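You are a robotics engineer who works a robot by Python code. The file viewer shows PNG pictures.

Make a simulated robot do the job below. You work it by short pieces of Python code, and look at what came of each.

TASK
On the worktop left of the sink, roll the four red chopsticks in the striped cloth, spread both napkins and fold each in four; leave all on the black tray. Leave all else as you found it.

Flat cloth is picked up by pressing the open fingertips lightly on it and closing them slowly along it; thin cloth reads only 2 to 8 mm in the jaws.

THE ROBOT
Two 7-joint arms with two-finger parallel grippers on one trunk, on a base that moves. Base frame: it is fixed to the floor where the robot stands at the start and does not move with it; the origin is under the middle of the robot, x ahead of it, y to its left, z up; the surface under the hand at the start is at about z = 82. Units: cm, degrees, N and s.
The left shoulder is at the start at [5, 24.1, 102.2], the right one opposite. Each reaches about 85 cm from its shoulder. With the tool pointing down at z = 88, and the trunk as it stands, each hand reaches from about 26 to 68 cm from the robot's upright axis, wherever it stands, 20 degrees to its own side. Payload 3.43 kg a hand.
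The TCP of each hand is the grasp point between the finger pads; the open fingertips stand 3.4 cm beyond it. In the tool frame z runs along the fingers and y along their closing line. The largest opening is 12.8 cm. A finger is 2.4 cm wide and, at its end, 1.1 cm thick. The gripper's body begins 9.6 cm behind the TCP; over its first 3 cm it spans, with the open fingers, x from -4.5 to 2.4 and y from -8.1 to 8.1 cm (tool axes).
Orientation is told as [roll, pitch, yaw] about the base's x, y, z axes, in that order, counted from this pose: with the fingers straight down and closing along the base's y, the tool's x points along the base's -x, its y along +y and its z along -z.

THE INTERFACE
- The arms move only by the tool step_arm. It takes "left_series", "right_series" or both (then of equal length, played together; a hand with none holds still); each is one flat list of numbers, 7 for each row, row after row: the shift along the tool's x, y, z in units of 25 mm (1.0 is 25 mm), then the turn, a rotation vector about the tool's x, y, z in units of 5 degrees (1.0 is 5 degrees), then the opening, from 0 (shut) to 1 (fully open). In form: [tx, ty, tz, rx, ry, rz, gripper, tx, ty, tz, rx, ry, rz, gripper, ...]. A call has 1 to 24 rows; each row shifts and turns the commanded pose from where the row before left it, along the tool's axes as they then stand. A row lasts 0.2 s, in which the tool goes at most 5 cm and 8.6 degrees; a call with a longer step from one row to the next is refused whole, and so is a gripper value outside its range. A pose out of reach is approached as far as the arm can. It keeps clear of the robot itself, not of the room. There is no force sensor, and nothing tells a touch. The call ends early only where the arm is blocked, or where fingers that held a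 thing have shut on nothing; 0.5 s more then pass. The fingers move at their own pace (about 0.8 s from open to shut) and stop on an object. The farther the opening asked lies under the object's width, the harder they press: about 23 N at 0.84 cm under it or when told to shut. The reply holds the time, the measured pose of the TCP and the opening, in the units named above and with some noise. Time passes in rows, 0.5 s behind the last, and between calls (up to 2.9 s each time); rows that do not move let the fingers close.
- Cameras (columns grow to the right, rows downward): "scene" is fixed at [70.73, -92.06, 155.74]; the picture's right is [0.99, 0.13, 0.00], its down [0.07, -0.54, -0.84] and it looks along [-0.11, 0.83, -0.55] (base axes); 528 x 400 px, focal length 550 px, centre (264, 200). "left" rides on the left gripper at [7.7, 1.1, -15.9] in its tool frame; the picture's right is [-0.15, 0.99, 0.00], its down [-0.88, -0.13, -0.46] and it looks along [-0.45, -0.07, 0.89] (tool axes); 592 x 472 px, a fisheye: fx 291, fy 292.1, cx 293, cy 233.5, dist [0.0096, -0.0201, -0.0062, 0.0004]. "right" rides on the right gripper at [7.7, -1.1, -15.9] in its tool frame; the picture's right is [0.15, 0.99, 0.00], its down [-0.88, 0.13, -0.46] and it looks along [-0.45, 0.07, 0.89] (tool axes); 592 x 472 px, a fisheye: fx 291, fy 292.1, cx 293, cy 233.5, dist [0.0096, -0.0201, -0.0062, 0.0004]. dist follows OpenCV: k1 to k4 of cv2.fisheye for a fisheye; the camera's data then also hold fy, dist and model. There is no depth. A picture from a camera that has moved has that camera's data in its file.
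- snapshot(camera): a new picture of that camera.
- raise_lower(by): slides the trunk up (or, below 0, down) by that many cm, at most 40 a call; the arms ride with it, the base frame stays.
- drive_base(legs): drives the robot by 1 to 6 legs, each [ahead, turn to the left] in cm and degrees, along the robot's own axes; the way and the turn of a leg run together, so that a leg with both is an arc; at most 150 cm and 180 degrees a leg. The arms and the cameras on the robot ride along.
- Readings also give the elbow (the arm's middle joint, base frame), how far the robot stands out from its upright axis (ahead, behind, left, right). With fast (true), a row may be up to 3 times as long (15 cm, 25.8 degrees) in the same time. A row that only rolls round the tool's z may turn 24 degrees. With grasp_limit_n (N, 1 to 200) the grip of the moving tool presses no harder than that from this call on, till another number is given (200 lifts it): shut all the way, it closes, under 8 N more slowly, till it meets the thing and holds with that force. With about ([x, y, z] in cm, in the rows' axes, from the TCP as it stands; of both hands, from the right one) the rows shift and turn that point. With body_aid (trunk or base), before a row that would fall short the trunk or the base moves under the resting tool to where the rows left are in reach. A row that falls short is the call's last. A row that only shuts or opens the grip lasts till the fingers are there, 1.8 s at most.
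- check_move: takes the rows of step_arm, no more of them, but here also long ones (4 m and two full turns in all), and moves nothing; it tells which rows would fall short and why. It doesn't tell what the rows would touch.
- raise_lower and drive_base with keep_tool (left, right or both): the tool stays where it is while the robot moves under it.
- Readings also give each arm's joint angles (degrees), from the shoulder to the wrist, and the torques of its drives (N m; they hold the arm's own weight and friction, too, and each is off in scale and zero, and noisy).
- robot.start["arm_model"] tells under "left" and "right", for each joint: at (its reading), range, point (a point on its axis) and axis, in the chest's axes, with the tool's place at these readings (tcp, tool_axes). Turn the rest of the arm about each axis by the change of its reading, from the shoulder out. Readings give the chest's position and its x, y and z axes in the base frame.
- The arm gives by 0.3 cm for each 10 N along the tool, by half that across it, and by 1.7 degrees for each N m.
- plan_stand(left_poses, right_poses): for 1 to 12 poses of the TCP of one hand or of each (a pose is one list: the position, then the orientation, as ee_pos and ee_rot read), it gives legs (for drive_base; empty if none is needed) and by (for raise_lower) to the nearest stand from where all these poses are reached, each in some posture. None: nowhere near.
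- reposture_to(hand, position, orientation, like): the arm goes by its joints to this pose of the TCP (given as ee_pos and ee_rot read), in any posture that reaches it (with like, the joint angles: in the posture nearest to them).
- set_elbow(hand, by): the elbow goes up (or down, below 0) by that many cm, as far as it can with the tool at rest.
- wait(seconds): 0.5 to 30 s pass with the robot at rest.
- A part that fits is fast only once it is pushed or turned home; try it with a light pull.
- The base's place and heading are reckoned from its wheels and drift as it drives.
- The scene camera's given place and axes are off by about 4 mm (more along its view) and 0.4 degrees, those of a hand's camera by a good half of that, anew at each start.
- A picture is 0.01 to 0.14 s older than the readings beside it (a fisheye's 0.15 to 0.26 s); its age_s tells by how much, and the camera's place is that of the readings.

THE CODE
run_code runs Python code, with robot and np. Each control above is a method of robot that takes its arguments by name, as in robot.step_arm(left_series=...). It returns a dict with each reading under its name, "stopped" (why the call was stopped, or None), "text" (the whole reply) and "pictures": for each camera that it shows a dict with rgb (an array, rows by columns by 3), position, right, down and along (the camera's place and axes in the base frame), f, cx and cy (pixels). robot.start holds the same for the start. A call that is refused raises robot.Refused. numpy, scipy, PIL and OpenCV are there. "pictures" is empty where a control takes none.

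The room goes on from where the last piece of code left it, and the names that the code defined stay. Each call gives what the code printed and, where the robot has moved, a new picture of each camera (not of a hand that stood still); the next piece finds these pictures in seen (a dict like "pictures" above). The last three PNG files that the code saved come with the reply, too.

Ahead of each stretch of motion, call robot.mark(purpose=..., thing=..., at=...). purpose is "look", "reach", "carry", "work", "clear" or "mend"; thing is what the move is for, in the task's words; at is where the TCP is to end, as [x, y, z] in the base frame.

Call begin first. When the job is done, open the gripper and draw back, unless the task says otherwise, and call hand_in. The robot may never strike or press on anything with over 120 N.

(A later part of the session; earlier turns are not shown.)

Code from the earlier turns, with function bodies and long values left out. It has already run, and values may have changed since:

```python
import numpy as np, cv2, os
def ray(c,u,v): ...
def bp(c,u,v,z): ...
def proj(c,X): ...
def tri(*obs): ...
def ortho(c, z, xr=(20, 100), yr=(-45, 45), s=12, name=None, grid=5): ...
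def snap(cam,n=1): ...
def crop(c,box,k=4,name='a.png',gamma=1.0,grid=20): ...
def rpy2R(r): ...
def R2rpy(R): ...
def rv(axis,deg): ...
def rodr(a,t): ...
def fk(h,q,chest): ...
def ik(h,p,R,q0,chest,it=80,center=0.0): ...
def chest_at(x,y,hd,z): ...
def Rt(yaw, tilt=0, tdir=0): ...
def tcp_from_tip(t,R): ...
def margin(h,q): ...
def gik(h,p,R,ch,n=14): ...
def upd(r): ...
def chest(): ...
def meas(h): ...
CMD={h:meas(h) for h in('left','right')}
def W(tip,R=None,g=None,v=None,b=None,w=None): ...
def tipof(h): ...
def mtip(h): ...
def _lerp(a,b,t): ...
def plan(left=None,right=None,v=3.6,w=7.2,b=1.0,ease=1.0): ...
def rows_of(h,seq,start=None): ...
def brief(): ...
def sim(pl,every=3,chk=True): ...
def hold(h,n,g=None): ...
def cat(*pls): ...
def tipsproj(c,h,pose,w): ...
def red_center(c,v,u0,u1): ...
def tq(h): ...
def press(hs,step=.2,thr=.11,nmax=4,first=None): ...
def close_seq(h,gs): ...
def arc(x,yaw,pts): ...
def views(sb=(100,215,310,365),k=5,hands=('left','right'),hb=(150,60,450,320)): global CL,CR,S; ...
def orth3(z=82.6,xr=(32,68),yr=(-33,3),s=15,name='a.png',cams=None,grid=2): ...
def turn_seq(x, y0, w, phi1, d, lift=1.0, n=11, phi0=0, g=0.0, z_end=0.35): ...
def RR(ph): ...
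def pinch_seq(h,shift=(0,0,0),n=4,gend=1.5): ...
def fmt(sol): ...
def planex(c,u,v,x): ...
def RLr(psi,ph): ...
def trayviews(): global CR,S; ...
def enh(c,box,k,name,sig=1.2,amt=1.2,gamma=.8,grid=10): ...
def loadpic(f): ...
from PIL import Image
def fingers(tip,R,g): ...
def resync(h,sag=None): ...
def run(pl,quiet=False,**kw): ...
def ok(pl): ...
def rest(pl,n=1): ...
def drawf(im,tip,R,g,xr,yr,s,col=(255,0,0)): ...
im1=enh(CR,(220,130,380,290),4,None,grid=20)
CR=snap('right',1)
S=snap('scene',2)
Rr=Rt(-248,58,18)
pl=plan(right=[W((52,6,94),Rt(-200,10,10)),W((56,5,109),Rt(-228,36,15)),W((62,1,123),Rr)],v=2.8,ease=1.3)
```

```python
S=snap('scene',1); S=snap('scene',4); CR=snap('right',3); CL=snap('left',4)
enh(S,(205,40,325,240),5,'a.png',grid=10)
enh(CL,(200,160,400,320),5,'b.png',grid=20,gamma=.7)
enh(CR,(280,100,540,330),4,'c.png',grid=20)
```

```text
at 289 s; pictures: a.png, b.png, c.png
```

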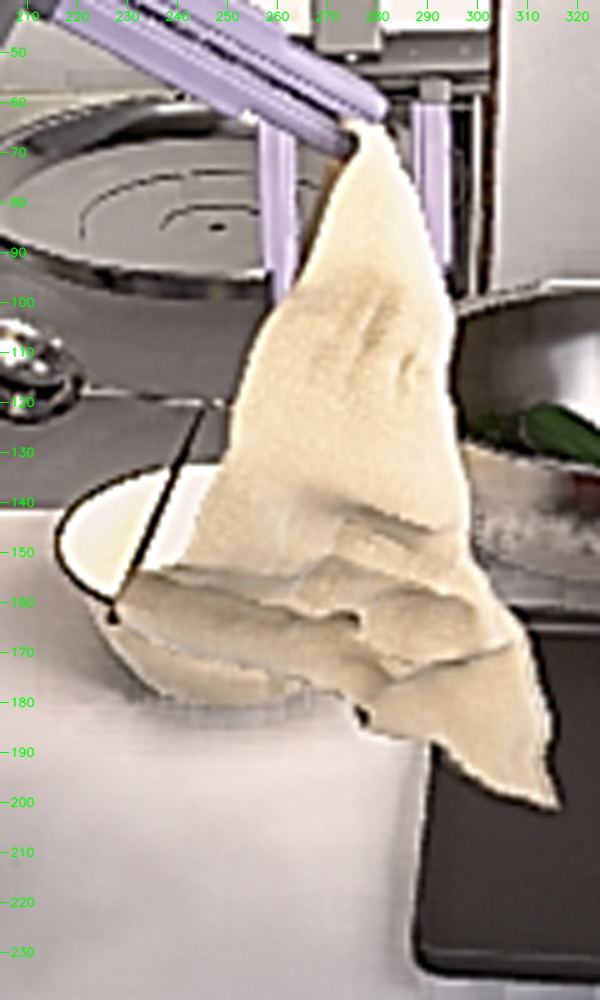

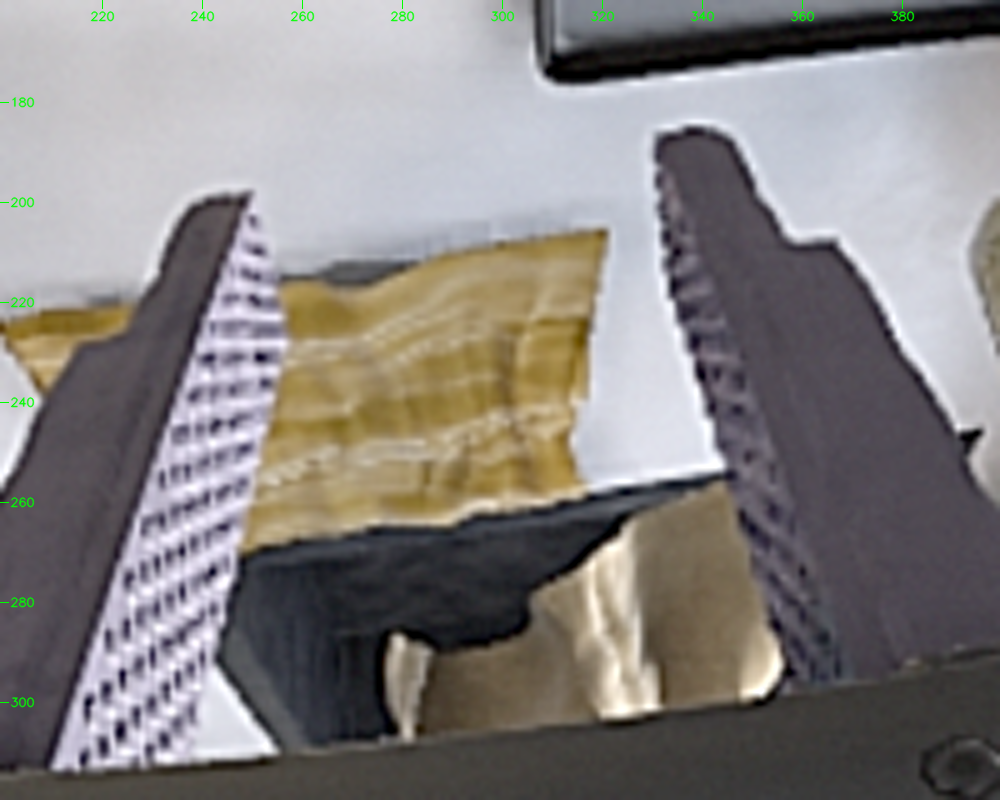

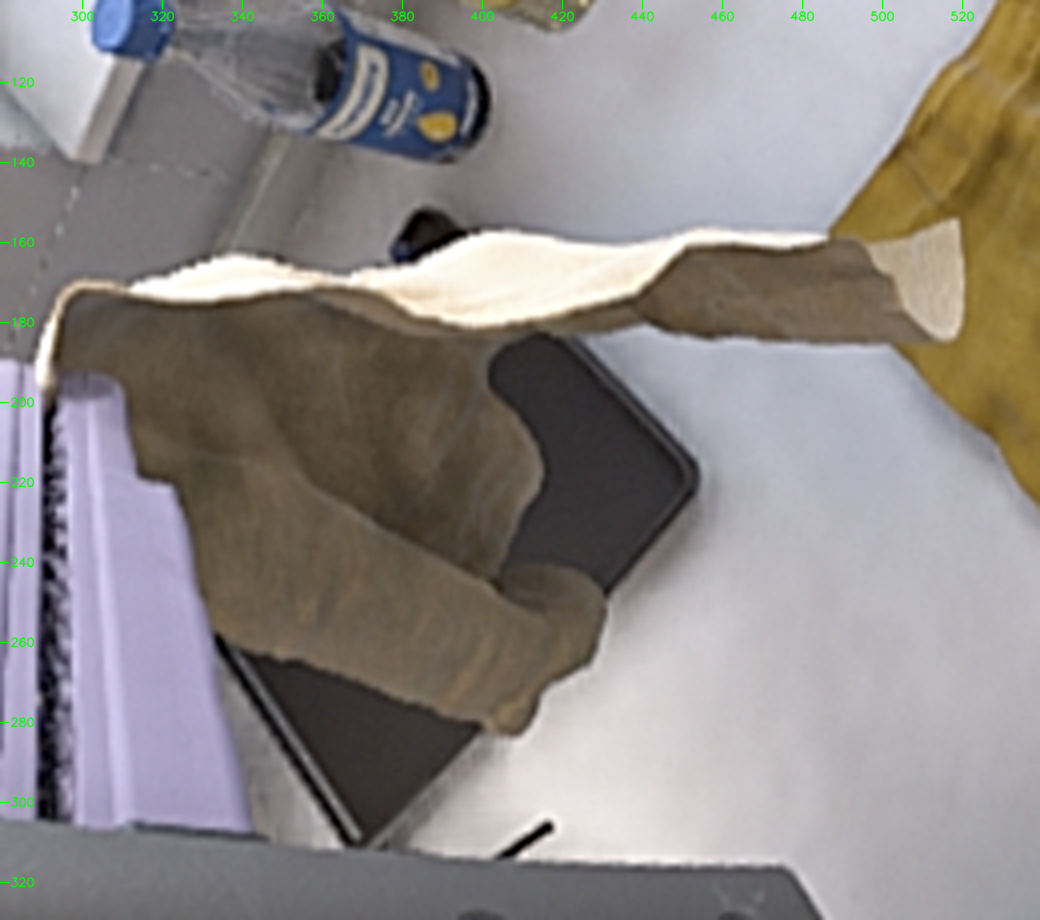

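```python
print('C1',tri((CR,519,154),(S,229,158)))
print('C2',tri((CR,408,282),(CL,277,286)))
print('C2b',tri((CR,430,252),(CL,277,286)))
print('C2c',tri((CR,430,252),(CL,292,289)))
def along(c,u,v,ys,others):
    o=np.array(c['position']); d=ray(c,u,v); d=d[1] if isinstance(d,tuple) else d
    for t in ys:
        P=o+d*t; print(t,P.round(1),[proj(k,P).round() for k in others])
along(CR,408,282,[30,33,36,39,42],[CL,S])
along(CL,277,286,[28,31,34,37,40,44,48],[CR,S])
along(S,316,201,[105,110,115,120],[CR,CL])
enh(CL,(255,245,375,315),9,'a.png',grid=10,gamma=.8)
enh(CR,(360,200,460,300),9,'b.png',grid=10,gamma=.55)
```

```text
C1 (array([ 54.7 , -11.08, 110.93]), [np.float64(0.6074209500524977), np.float64(0.6074209500525006)])
C2 (array([ 56.8 ,  10.38, 102.83]), [np.float64(0.44116945593907003), np.float64(0.4411694559390675)])
C2b (array([ 57.24,   5.86, 101.42]), [np.float64(1.0912785935832936), np.float64(1.0912785935832878)])
C2c (array([ 58.2 ,   5.64, 101.81]), [np.float64(0.05929434489275596), np.float64(0.05929434489275364)])
30 [ 55.4   5.3 110.4] [array([280., 355.]), array([251., 120.])]
33 [ 56.    6.9 108. ] [array([281., 334.]), array([255., 128.])]
36 [ 56.6   8.6 105.5] [array([283., 312.]), array([259., 135.])]
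39 [ 57.2  10.2 103.1] [array([284., 288.]), array([263., 142.])]
42 [ 57.8  11.8 100.7] [array([286., 264.]), array([267., 149.])]
28 [ 56.7  17.  105.1] [array([372., 316.]), array([265., 120.])]
31 [ 56.5  14.1 104.1] [array([389., 304.]), array([263., 130.])]
34 [ 56.4  11.3 103.1] [array([406., 291.]), array([260., 140.])]
37 [ 56.3   8.5 102.1] [array([424., 278.]), array([258., 150.])]
40 [ 56.2   5.6 101.1] [array([442., 264.]), array([255., 161.])]
44 [56.   1.9 99.7] [array([466., 244.]), array([252., 176.])]
48 [55.8 -1.9 98.4] [array([490., 223.]), array([248., 191.])]
105 [69.2 -4.  98.6] [array([431., 142.]), array([354., 280.])]
110 [69.1  0.2 95.9] [array([425., 168.]), array([354., 255.])]
115 [69.   4.4 93.2] [array([419., 190.]), array([354., 228.])]
120 [68.9  8.6 90.4] [array([413., 208.]), array([353., 198.])]
at 289 s; pictures: a.png, b.png
```

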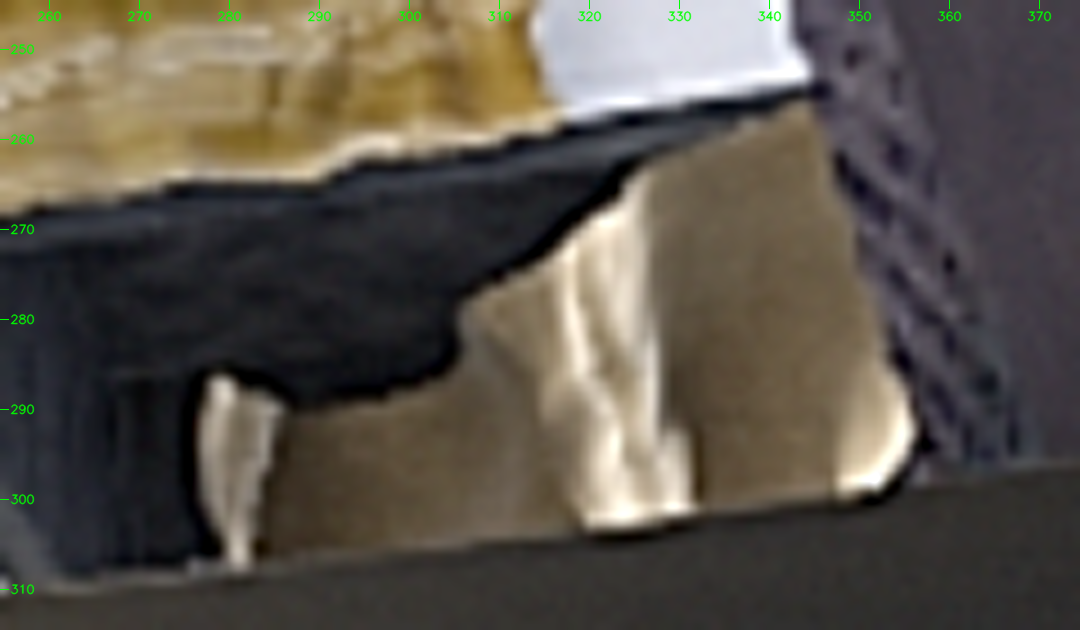

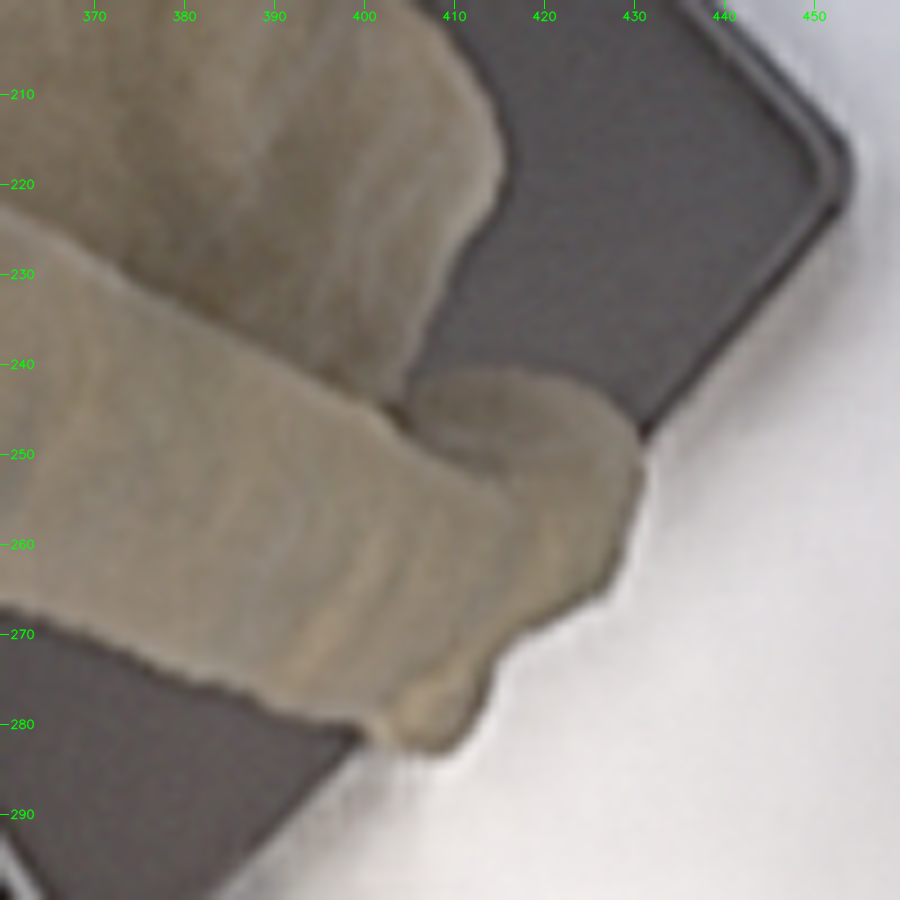

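```python
Rl=Rt(-83,60,-83)
pl=plan(left=[W((56.4,14.0,105.0),Rl,g=5.0)])
sim(pl,2)
robot.mark(purpose='reach',thing='beige napkin',at=list(tcp_from_tip(np.array([57.2,7.3,103.9]),Rl)))
run(rest(ok(pl),1))
CL=snap('left',3); CR=snap('right',2)
enh(CL,(220,150,380,310),6,'a.png',grid=10,gamma=.8)
enh(CR,(340,200,480,325),7,'b.png',grid=10,gamma=.55)
```

```text
left 1 [ 58.   21.5 103.8] [100.  71. -78.  90. 129. -84. -54.] 0.0 elb [ 29.  50. 113.] wr [ 55.  40. 123.]
left 3 [ 56.7  15.5 104.8] [ 89.  73. -72.  98. 136. -71. -53.] 0.0 elb [ 28.  51. 111.] wr [ 54.  38. 120.]
left 4 [ 56.4  14.  105. ] [ 85.  73. -68. 100. 138. -67. -53.] 0.0 elb [ 28.  51. 110.] wr [ 54.  37. 118.]
left 5 rows; min margin 26 max err 0.0
every row is in reach
left tip [ 56.31  14.28 104.75] err [-0.09  0.28 -0.25] rot [-0.6, -60.2, -82.2] w 5.2 q [96.2, 74.4, -82.7, 100.2, 142.1, -64.9, -56.4] elb [27.5, 51.3, 111.4]
right tip [ 61.68   0.89 123.15] err [-0.32 -0.11  0.15] rot [-57.9, 3.7, 110.3] w 0.2 q [115.9, 13.3, -67.2, 93.3, -112.5, 86.2, 143.5] elb [36.4, -32.9, 124.11]
t 290.3 chest [7.25, -0.42, 110.03]
at 291 s; pictures: scene, left, a.png, b.png
```

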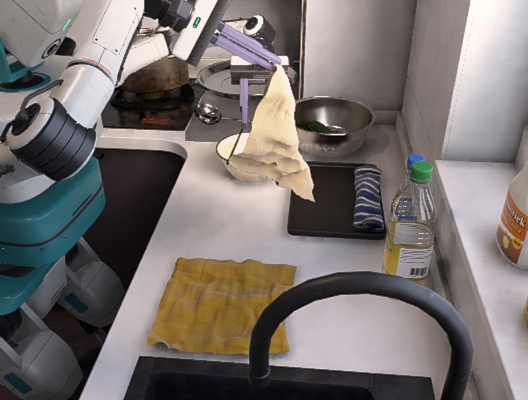

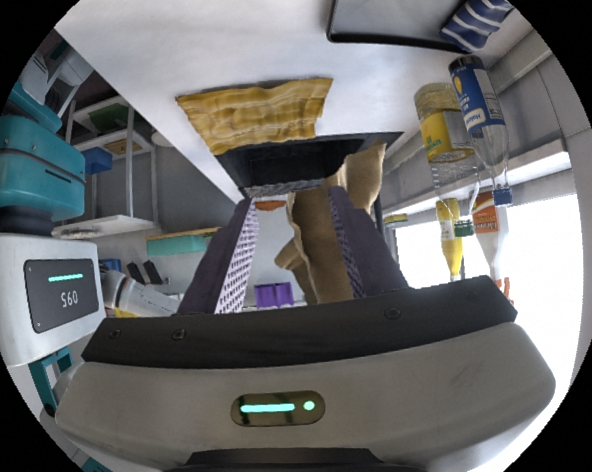

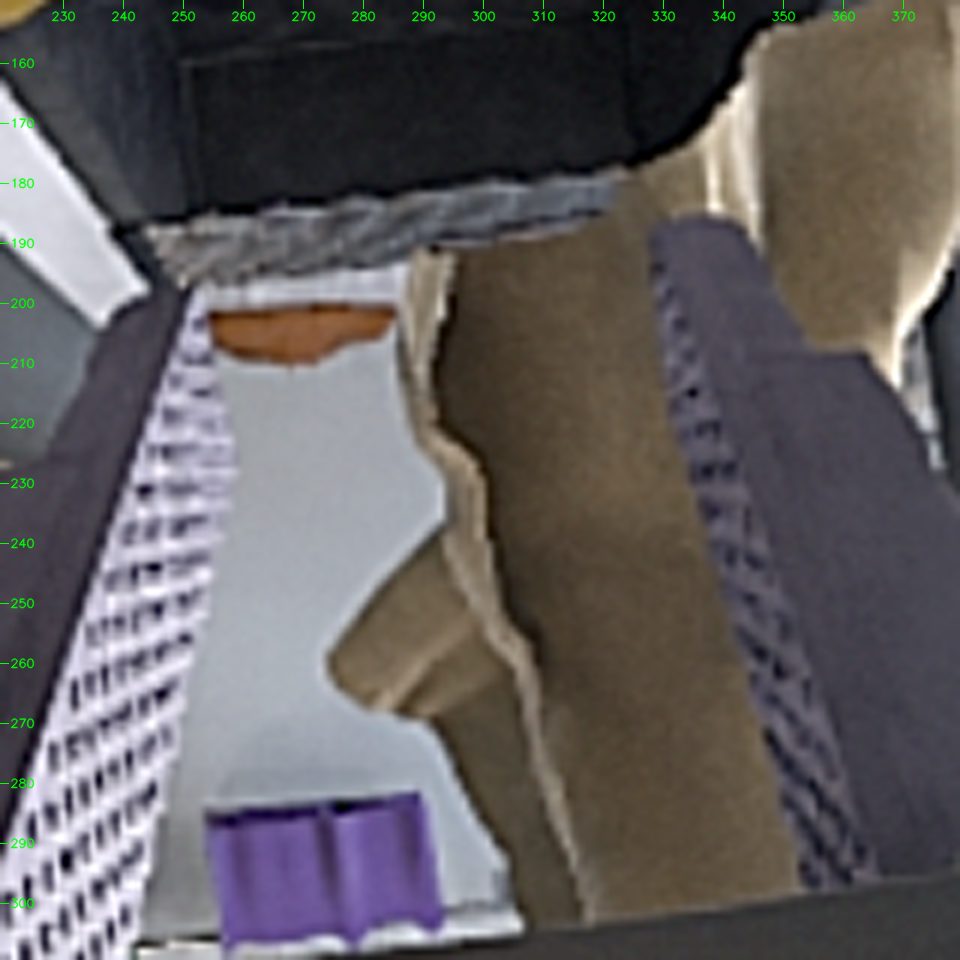

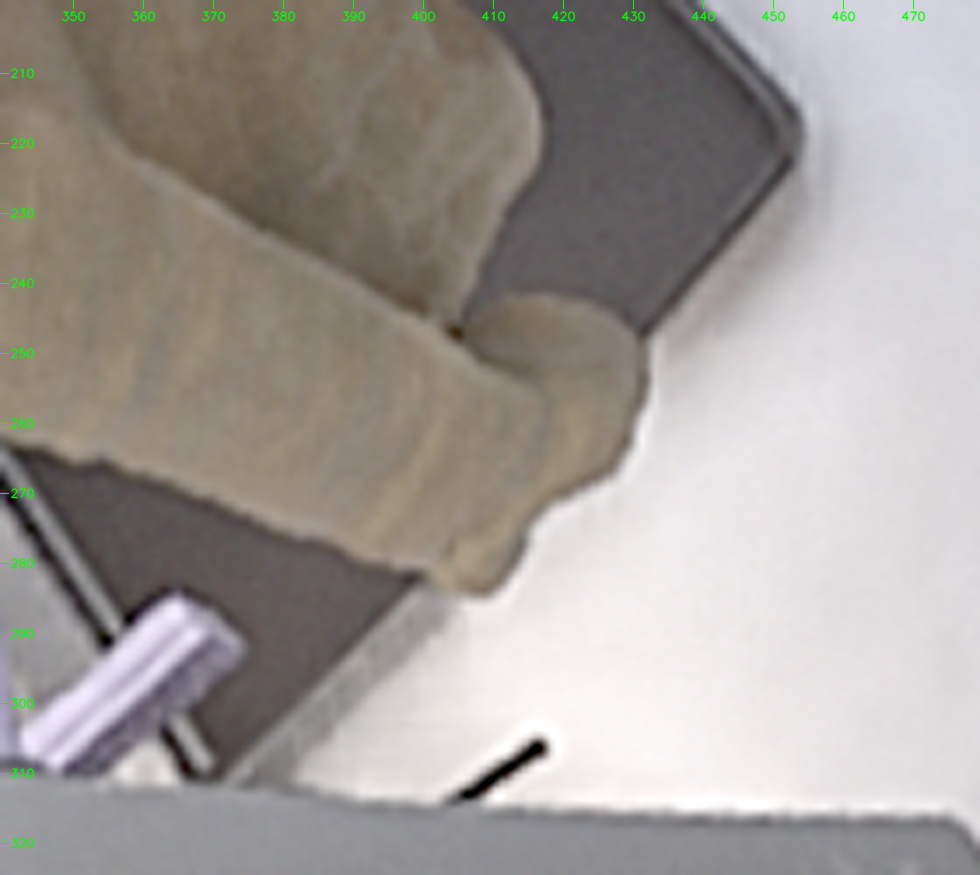

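```python
for a,b in(((408,284),(289,191)),((408,284),(287,203)),((428,266),(294,192)),((432,252),(303,191)),((400,282),(289,218))):
    print(a,b,tri((CR,*a),(CL,*b)))
print(proj(CR,mtip('left')+meas('left')[1]@np.array([0,-3.1,0])),proj(CR,mtip('left')+meas('left')[1]@np.array([0,3.1,0])))
```

```text
(408, 284) (289, 191) (array([ 56.68,  10.46, 102.89]), [np.float64(0.3526428522569888), np.float64(0.35264285225697223)])
(408, 284) (287, 203) (array([ 56.44,   9.83, 103.81]), [np.float64(0.37204833168552914), np.float64(0.3720483316855407)])
(428, 266) (294, 192) (array([ 57.04,   6.86, 102.25]), [np.float64(0.0019091719275303174), np.float64(0.0019091719275209284)])
(432, 252) (303, 191) (array([ 58.07,   5.35, 101.95]), [np.float64(0.03980927637712776), np.float64(0.0398092763771347)])
(400, 282) (289, 218) (array([ 56.72,   9.64, 105.19]), [np.float64(0.646368293217712), np.float64(0.6463682932177169)])
[399.88 324.79] [372.82 290.38]
at 291 s; pictures: none, as the robot has not moved
```

```python
pl=plan(left=[W((57.2,7.35,103.7),Rl,g=3.8,v=2.2)])
run(rest(ok(pl),1),quiet=True)
CL=snap('left',1); CR=snap('right',1)
im=[enh(CL,(220,150,380,310),4,None,grid=20,gamma=.8),enh(CR,(330,170,490,330),4,None,grid=20,gamma=.55)]
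run({'left':close_seq('left',[1.8,0,0])},grasp_limit_n=15)
CR=snap('right',1); im.append(enh(CR,(330,170,490,330),4,None,grid=20,gamma=.55))
Image.fromarray(np.hstack(im)).save('a.png')
```

```text
left tip [ 57.17   7.65 103.44] err [-0.03  0.3  -0.26] rot [-0.8, -60.2, -82.0] w 0.19 q [96.4, 66.9, -85.8, 103.2, 138.3, -55.3, -51.0] elb [31.1, 49.3, 111.8]
right tip [ 61.69   0.88 123.14] err [-0.31 -0.12  0.14] rot [-57.9, 3.7, 110.3] w 0.2 q [115.7, 13.4, -67.2, 93.5, -112.5, 86.2, 143.6] elb [36.4, -32.9, 124.11]
t 295.1 chest [7.25, -0.42, 110.13]
at 295 s; pictures: scene, left, a.png
```

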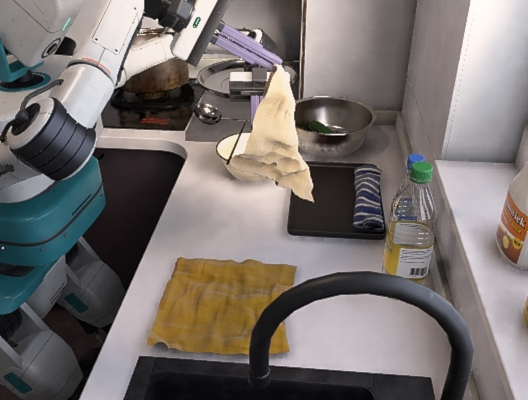

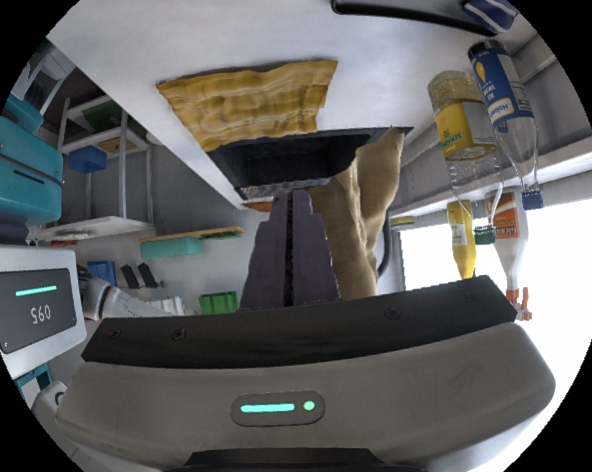

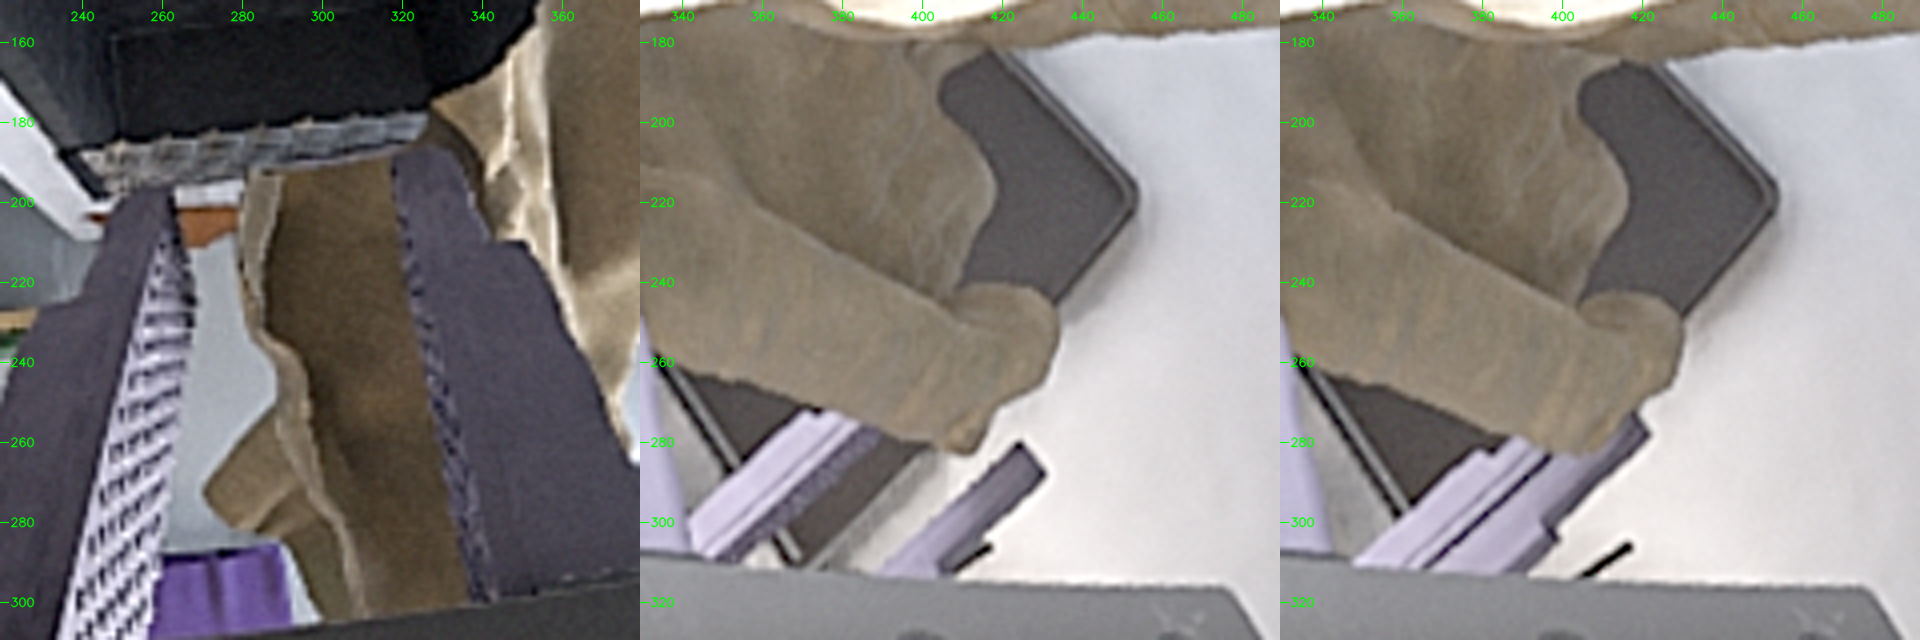

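```python
Rr2=Rt(-255,45,12); Rl2=Rt(-85,42,-62)
def edge_d(a,b): return np.linalg.norm((a[0]+a[1]@np.array([-1.2,0,-2.]))-(b[0]+b[1]@np.array([-1.2,0,0.]))).round(1)
pl=plan(left=[W((60,14.5,106.5),Rt(-84,53,-75)),W((63.5,19.7,112),Rl2)],right=[W((63.5,-0.8,119.5),Rt(-251,52,15)),W((65,-1.5,114),Rr2)],v=2.3)
print(edge_d((tipof('left'),CMD['left'][1]),(tipof('right'),CMD['right'][1])),[edge_d(a,b) for a,b in zip(pl['left'],pl['right'])])
sim(pl,2)
```

```text
18.9 [np.float64(18.5), np.float64(18.1), np.float64(18.1), np.float64(18.3), np.float64(18.4), np.float64(18.4), np.float64(18.9), np.float64(19.8), np.float64(20.4)]
left 1 [ 58.3  10.1 104.8] [ 93.  67. -77. 101. 132. -62. -48.] 0.0 elb [ 31.  49. 111.] wr [ 54.  32. 119.]
left 3 [ 59.7  13.6 106.2] [ 92.  68. -70.  97. 127. -69. -48.] 0.0 elb [ 31.  50. 111.] wr [ 54.  35. 122.]
left 5 [ 61.3  16.5 108.6] [ 95.  65. -66.  93. 121. -77. -46.] 0.0 elb [ 32.  49. 112.] wr [ 55.  36. 126.]
left 7 [ 63.1  19.1 111.3] [101.  61. -65.  87. 114. -85. -46.] 0.0 elb [ 33.  48. 114.] wr [ 55.  36. 131.]
left 8 [ 63.5  19.7 112. ] [102.  60. -65.  85. 113. -87. -46.] 0.0 elb [ 34.  47. 115.] wr [ 55.  36. 132.]
left 9 rows; min margin 28 max err 0.0
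right 1 [ 62.6   0.3 121.7] [ 117.   14.  -71.   92. -110.   84.  144.] 0.0 elb [ 36. -33. 125.] wr [ 41.  -6. 137.]
right 3 [ 63.3  -0.6 119.9] [ 118.   14.  -75.   90. -107.   83.  144.] 0.0 elb [ 36. -33. 125.] wr [ 43.  -6. 136.]
right 5 [ 64.1  -1.1 117.4] [ 118.   14.  -78.   89. -104.   82.  145.] 0.0 elb [ 36. -33. 125.] wr [ 44.  -6. 135.]
right 7 [ 64.8  -1.4 114.7] [ 118.   13.  -81.   87. -102.   81.  146.] 0.0 elb [ 36. -33. 125.] wr [ 46.  -6. 133.]
right 8 [ 65.   -1.5 114. ] [ 118.   13.  -83.   86. -102.   81.  146.] 0.0 elb [ 36. -33. 125.] wr [ 46.  -5. 133.]
right 9 rows; min margin 26 max err 0.0
every row is in reach
at 295 s; pictures: scene
```

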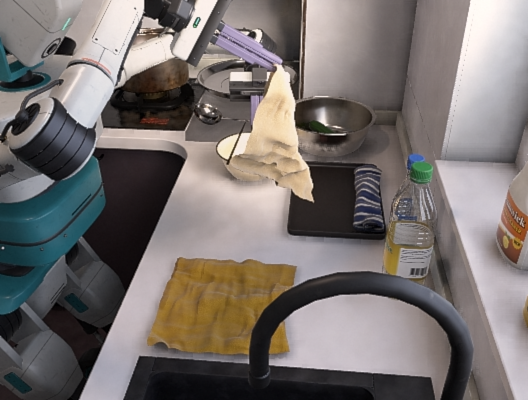

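```python
pl=plan(left=[W((60,14.5,106.5),Rt(-84,53,-75)),W((63.5,19.4,112),Rl2)],right=[W((63.5,-0.8,119.5),Rt(-251,52,15)),W((65,-1.4,114),Rr2)],v=2.3)
robot.mark(purpose='work',thing='beige napkin',at=list(tcp_from_tip(np.array([65,-1.4,114.]),Rr2)))
run(rest(ok(pl),1))
```

```text
left tip [ 63.47  19.55 111.81] err [-0.03  0.15 -0.19] rot [19.4, -38.2, -91.5] w 0.19 q [114.2, 62.0, -83.2, 85.7, 119.7, -81.0, -48.6] elb [31.9, 48.0, 117.1]
right tip [ 64.71  -1.28 114.1 ] err [-0.29  0.12  0.1 ] rot [-45.3, 1.8, 104.7] w 0.2 q [109.7, 11.5, -71.6, 87.2, -110.1, 88.8, 144.1] elb [38.1, -32.0, 121.2]
t 297.6 chest [7.25, -0.42, 110.19]
at 298 s; pictures: scene, right, left
```

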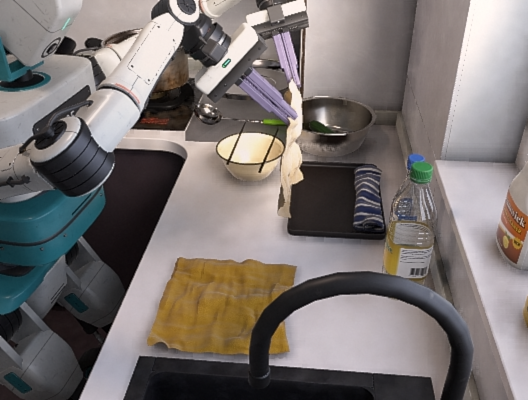

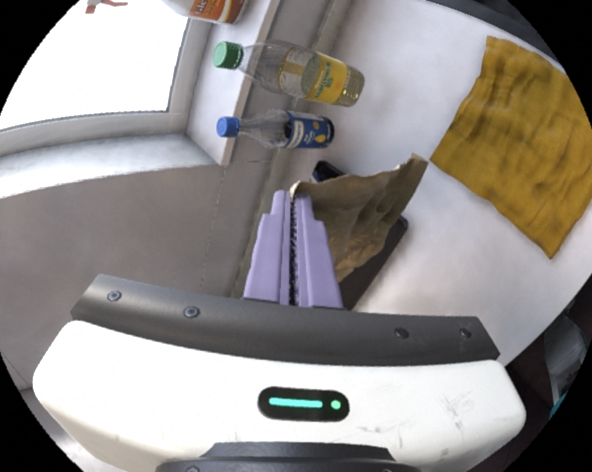

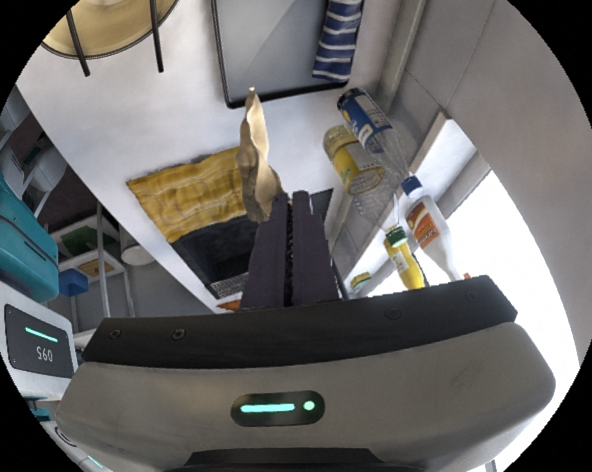

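```python
S=snap('scene',1); S=snap('scene',3); CR=snap('right',2); CL=snap('left',2)
enh(S,(205,50,345,260),5,'a.png',grid=10)
enh(CL,(100,0,400,320),3,'b.png',grid=20,gamma=.7)
enh(CR,(270,100,540,330),4,'c.png',grid=20)
```

```text
at 299 s; pictures: a.png, b.png, c.png
```

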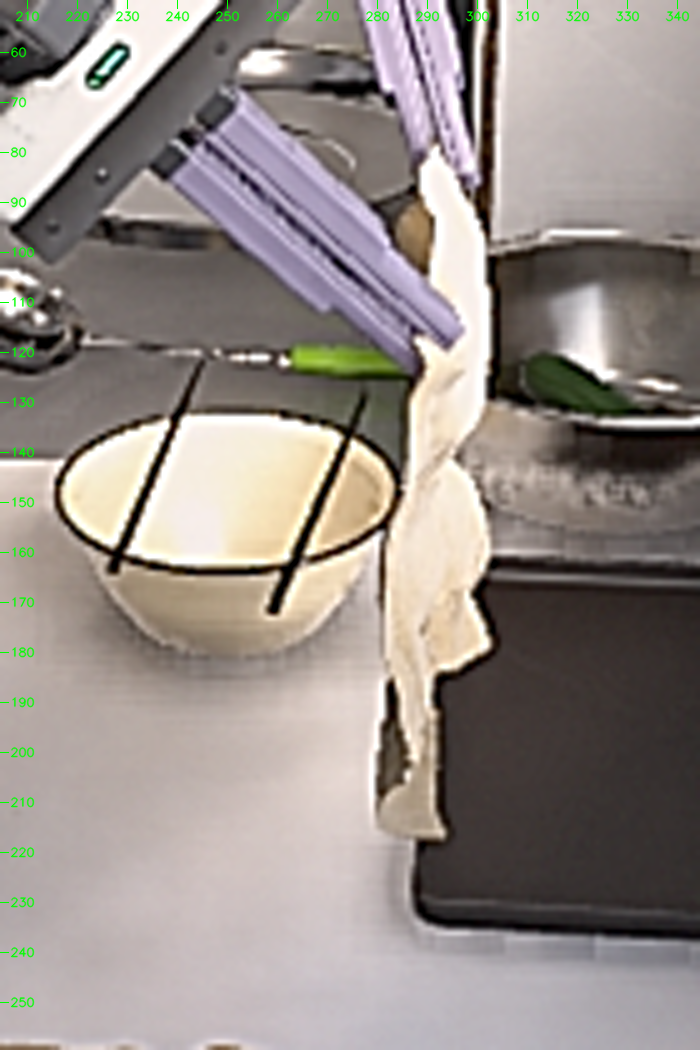

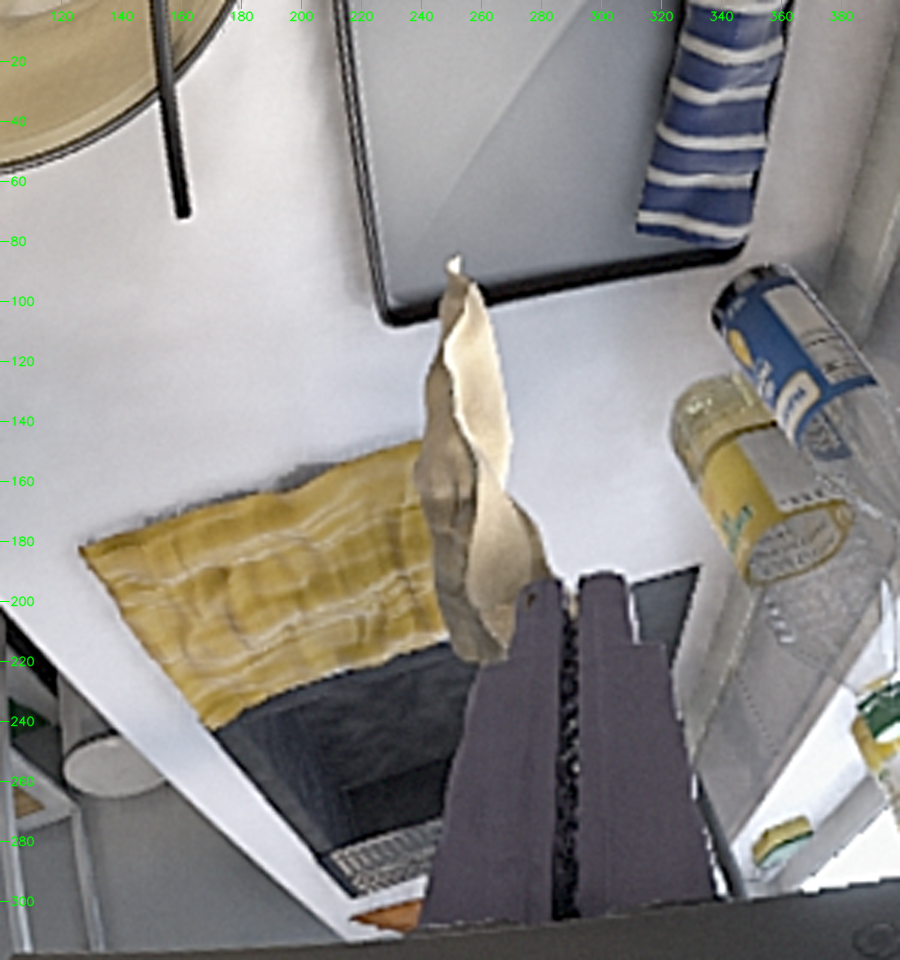

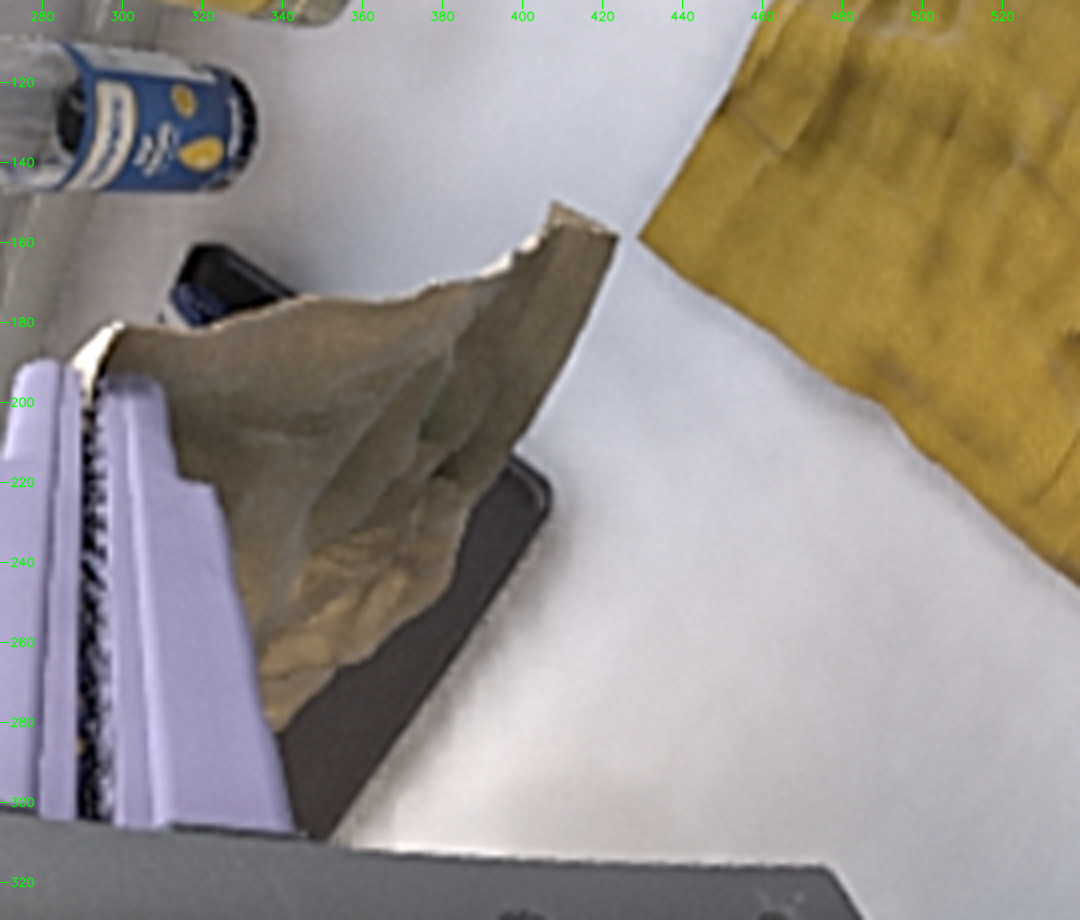

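```python
print('far chop',tri((CL,161,72),(S,259,172)))
print('near chop',tri((CL,87,75),(S,227,164)))
print('RB',tri((CR,408,150),(S,294,217)),tri((CR,424,159),(S,280,214)))
print('LB',tri((CL,252,85),(S,303,179)),tri((CL,252,85),(CR,338,283)))
```

```text
far chop (array([55.11, 20.07, 90.05]), [np.float64(0.2698442501892435), np.float64(0.26984425018924973)])
near chop (array([46.74, 23.17, 89.84]), [np.float64(0.23789674688760007), np.float64(0.23789674688759468)])
RB (array([65.51, -6.06, 96.17]), [np.float64(0.3206839155730824), np.float64(0.320683915573072)]) (array([62.97, -6.39, 96.89]), [np.float64(0.4310648039501456), np.float64(0.43106480395014846)])
LB (array([65.66, 15.93, 91.44]), [np.float64(0.10482757493868945), np.float64(0.10482757493869212)]) (array([65.34, 17.56, 93.79]), [np.float64(0.13194523397652178), np.float64(0.13194523397652883)])
at 299 s; pictures: none, as the robot has not moved
```

```python
S0=robot.start['pictures']['scene']
Image.fromarray(np.hstack([enh(S0,(205,110,300,195),6,None),enh(S,(205,110,300,195),6,None)])).save('a.png')
hd=10.15
path=[(66,5.8,106.5,2.6),(60,5.2,102.5,3),(52,5.5,95.3,3),(45,7.8,88.3,3),(41,10.2,84.8,2.4),(39.5,12.4,83.4,1.8)]
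RL=[Rt(-85,42,-58),Rt(-85,40,-60),Rt(-84,36,-65),Rt(-83,33,-72),Rt(-82,32,-76),Rt(-82,32,-78)]
RR=[Rt(-254,38,12),Rt(-252,32,14),Rt(-250,23,18),Rt(-248,15,25),Rt(-246,11,35),Rt(-245,10,40)]
pl=plan(left=[W((x-.6,y+hd,z),R,v=v) for (x,y,z,v),R in zip(path,RL)],right=[W((x+.6,y-hd,z+(0.3 if z>85 else -.3)),R) for (x,y,z,v),R in zip(path,RR)])
print([edge_d(a,b) for a,b in zip(pl['left'],pl['right'])])
sim(pl,3)
```

```text
[np.float64(19.9), np.float64(19.7), np.float64(19.5), np.float64(19.5), np.float64(19.5), np.float64(19.4), np.float64(19.4), np.float64(19.4), np.float64(19.4), np.float64(19.4), np.float64(19.4), np.float64(19.4), np.float64(19.4), np.float64(19.4), np.float64(19.4), np.float64(19.4), np.float64(19.4), np.float64(19.4)]
left 2 [ 64.8  16.4 107.1] [105.  61. -79.  93. 112. -74. -45.] 0.0 elb [ 33.  48. 115.] wr [ 55.  32. 127.]
left 5 [ 59.   15.4 102.1] [ 98.  69. -76. 109. 109. -70. -37.] 0.0 elb [ 30.  50. 113.] wr [ 50.  30. 123.]
left 8 [52.7 15.6 96.4] [ 92.  77. -76. 123. 107. -67. -33.] 0.0 elb [ 26.  52. 111.] wr [ 46.  30. 118.]
left 11 [46.7 17.2 90.6] [ 83.  87. -77. 133. 105. -63. -34.] 0.0 elb [ 21.  53. 110.] wr [ 41.  31. 113.]
left 14 [41.5 19.7 85.8] [ 75.  97. -80. 138. 105. -58. -41.] 0.0 elb [ 16.  54. 111.] wr [ 38.  34. 109.]
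left 17 [38.9 22.5 83.4] [ 70. 104. -82. 138. 108. -55. -51.] 0.0 elb [ 12.  54. 112.] wr [ 36.  37. 106.]
left 18 rows; min margin 5 max err 0.0
right 2 [ 66.   -4.  107.6] [ 109.   15.  -80.   87. -104.   83.  142.] 0.0 elb [ 38. -34. 120.] wr [ 50.  -8. 129.]
right 5 [ 60.2  -4.9 102.4] [109.  20. -85.  98. -98.  83. 146.] 0.0 elb [ 37. -36. 120.] wr [ 47.  -8. 125.]
right 8 [53.9 -4.7 96.7] [109.  22. -89. 108. -93.  81. 153.] 0.0 elb [ 37. -37. 120.] wr [ 43.  -8. 121.]
right 11 [47.9 -3.1 90.9] [106.  19. -94. 115. -91.  79. 160.] 0.0 elb [ 38. -36. 119.] wr [ 40.  -6. 117.]
right 14 [42.7 -0.6 85.7] [102.  14. -97. 117. -92.  76. 165.] 0.0 elb [ 39. -33. 116.] wr [ 38.  -4. 112.]
right 17 [40.1  2.2 83.1] [ 98.   8. -98. 115. -94.  76. 168.] 0.0 elb [ 40. -30. 114.] wr [ 37.  -1. 110.]
right 18 rows; min margin 4 max err 0.0
every row is in reach
at 299 s; pictures: scene, a.png
```

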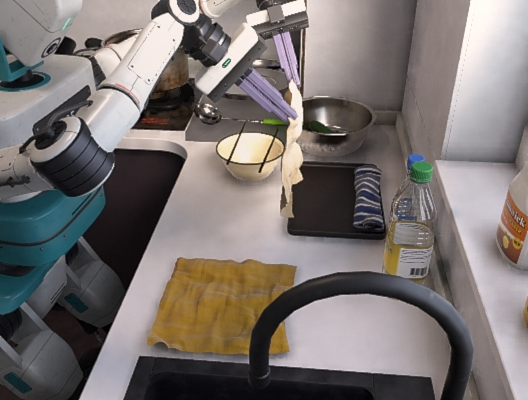

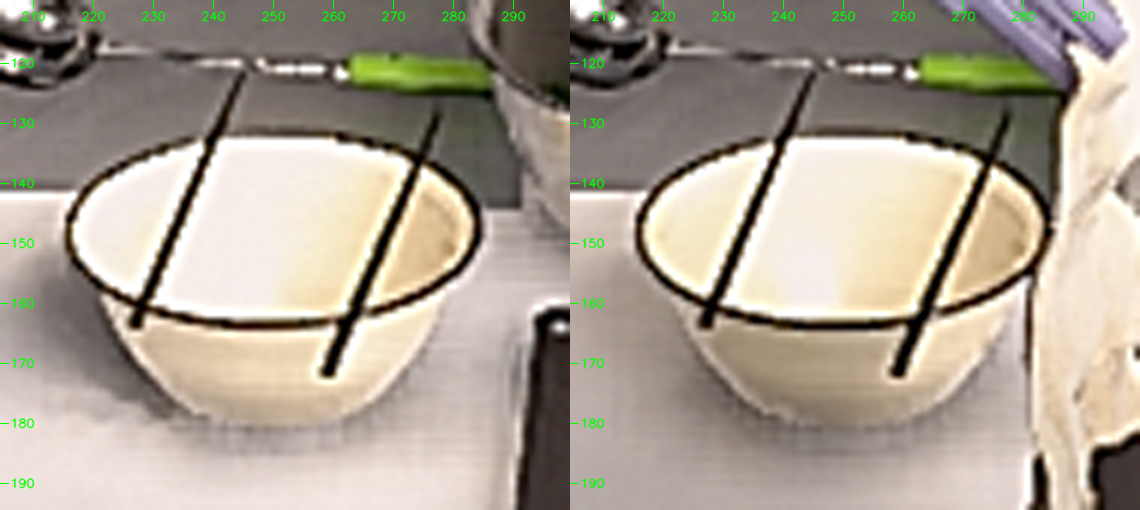

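```python
hd=10.25
RL=[Rt(-85,42,-58),Rt(-85,40,-62),Rt(-85,38,-70),Rt(-85,36,-80),Rt(-85,36,-86),Rt(-85,36,-88)]
RR=[Rt(-252,38,12),Rt(-247,32,14),Rt(-241,23,18),Rt(-235,15,25),Rt(-231,11,35),Rt(-229,10,40)]
path=[(66,5.7,106.5,2.6),(60,5.0,102.5,3),(52,5.3,95.3,3),(45,7.6,88.3,3),(41,10.2,85.0,2.4),(39.4,12.4,83.6,1.8)]
pl=plan(left=[W((x-.4,y+hd,z),R,v=v) for (x,y,z,v),R in zip(path,RL)],right=[W((x+.4,y-hd,z+(0.3 if z>86 else -.5)),R) for (x,y,z,v),R in zip(path,RR)])
print([edge_d(a,b) for a,b in zip(pl['left'],pl['right'])])
sim(pl,6); ok(pl)
robot.mark(purpose='work',thing='beige napkin',at=list(tcp_from_tip(pl['right'][-1][0],pl['right'][-1][1])))
run(rest(pl,1))
S=snap('scene',2); CL=snap('left',2); CR=snap('right',2)
enh(S,(140,110,320,310),5,'a.png',grid=20)
orth3(82.6,(32,72),(-12,30),13,'b.png')
```

```text
[np.float64(19.9), np.float64(19.8), np.float64(19.7), np.float64(19.7), np.float64(19.7), np.float64(19.7), np.float64(19.7), np.float64(19.7), np.float64(19.7), np.float64(19.8), np.float64(19.8), np.float64(19.8), np.float64(19.8), np.float64(19.9), np.float64(19.9), np.float64(20.0), np.float64(20.0), np.float64(20.0)]
left 5 [ 59.2  15.3 102.1] [ 98.  68. -76. 107. 110. -71. -39.] 0.0 elb [ 30.  50. 112.] wr [ 51.  31. 123.]
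left 11 [46.9 17.1 90.6] [ 81.  87. -76. 128. 112. -63. -42.] 0.0 elb [ 21.  53. 110.] wr [ 43.  33. 112.]
left 17 [39.  22.6 83.6] [ 68. 102. -82. 131. 118. -58. -62.] 0.0 elb [ 14.  54. 112.] wr [ 38.  39. 105.]
left 18 rows; min margin 12 max err 0.0
right 5 [ 60.   -5.2 102.4] [110.  21. -85.  99. -97.  83. 141.] 0.0 elb [ 37. -37. 120.] wr [ 46.  -9. 125.]
right 11 [47.7 -3.4 90.9] [107.  20. -94. 115. -91.  78. 148.] 0.0 elb [ 37. -36. 119.] wr [ 40.  -7. 117.]
right 17 [39.8  2.1 83.1] [100.   8. -99. 116. -94.  75. 152.] 0.0 elb [ 40. -30. 115.] wr [ 36.  -1. 110.]
right 18 rows; min margin 20 max err 0.0
every row is in reach
left tip [38.78 22.82 83.39] err [-0.22  0.17 -0.21] rot [-2.5, -35.8, -83.8] w 0.19 q [93.5, 102.6, -103.9, 131.5, 114.1, -63.0, -59.3] elb [12.8, 54.1, 109.4]
right tip [39.58  2.12 83.2 ] err [-0.22 -0.03  0.1 ] rot [-10.3, 0.1, 131.2] w 0.2 q [85.0, 8.8, -86.7, 116.9, -102.4, 89.6, 150.7] elb [40.3, -30.7, 107.5]
t 303.2 chest [7.25, -0.42, 110.14]
at 303 s; pictures: scene, right, left, a.png, b.png
```

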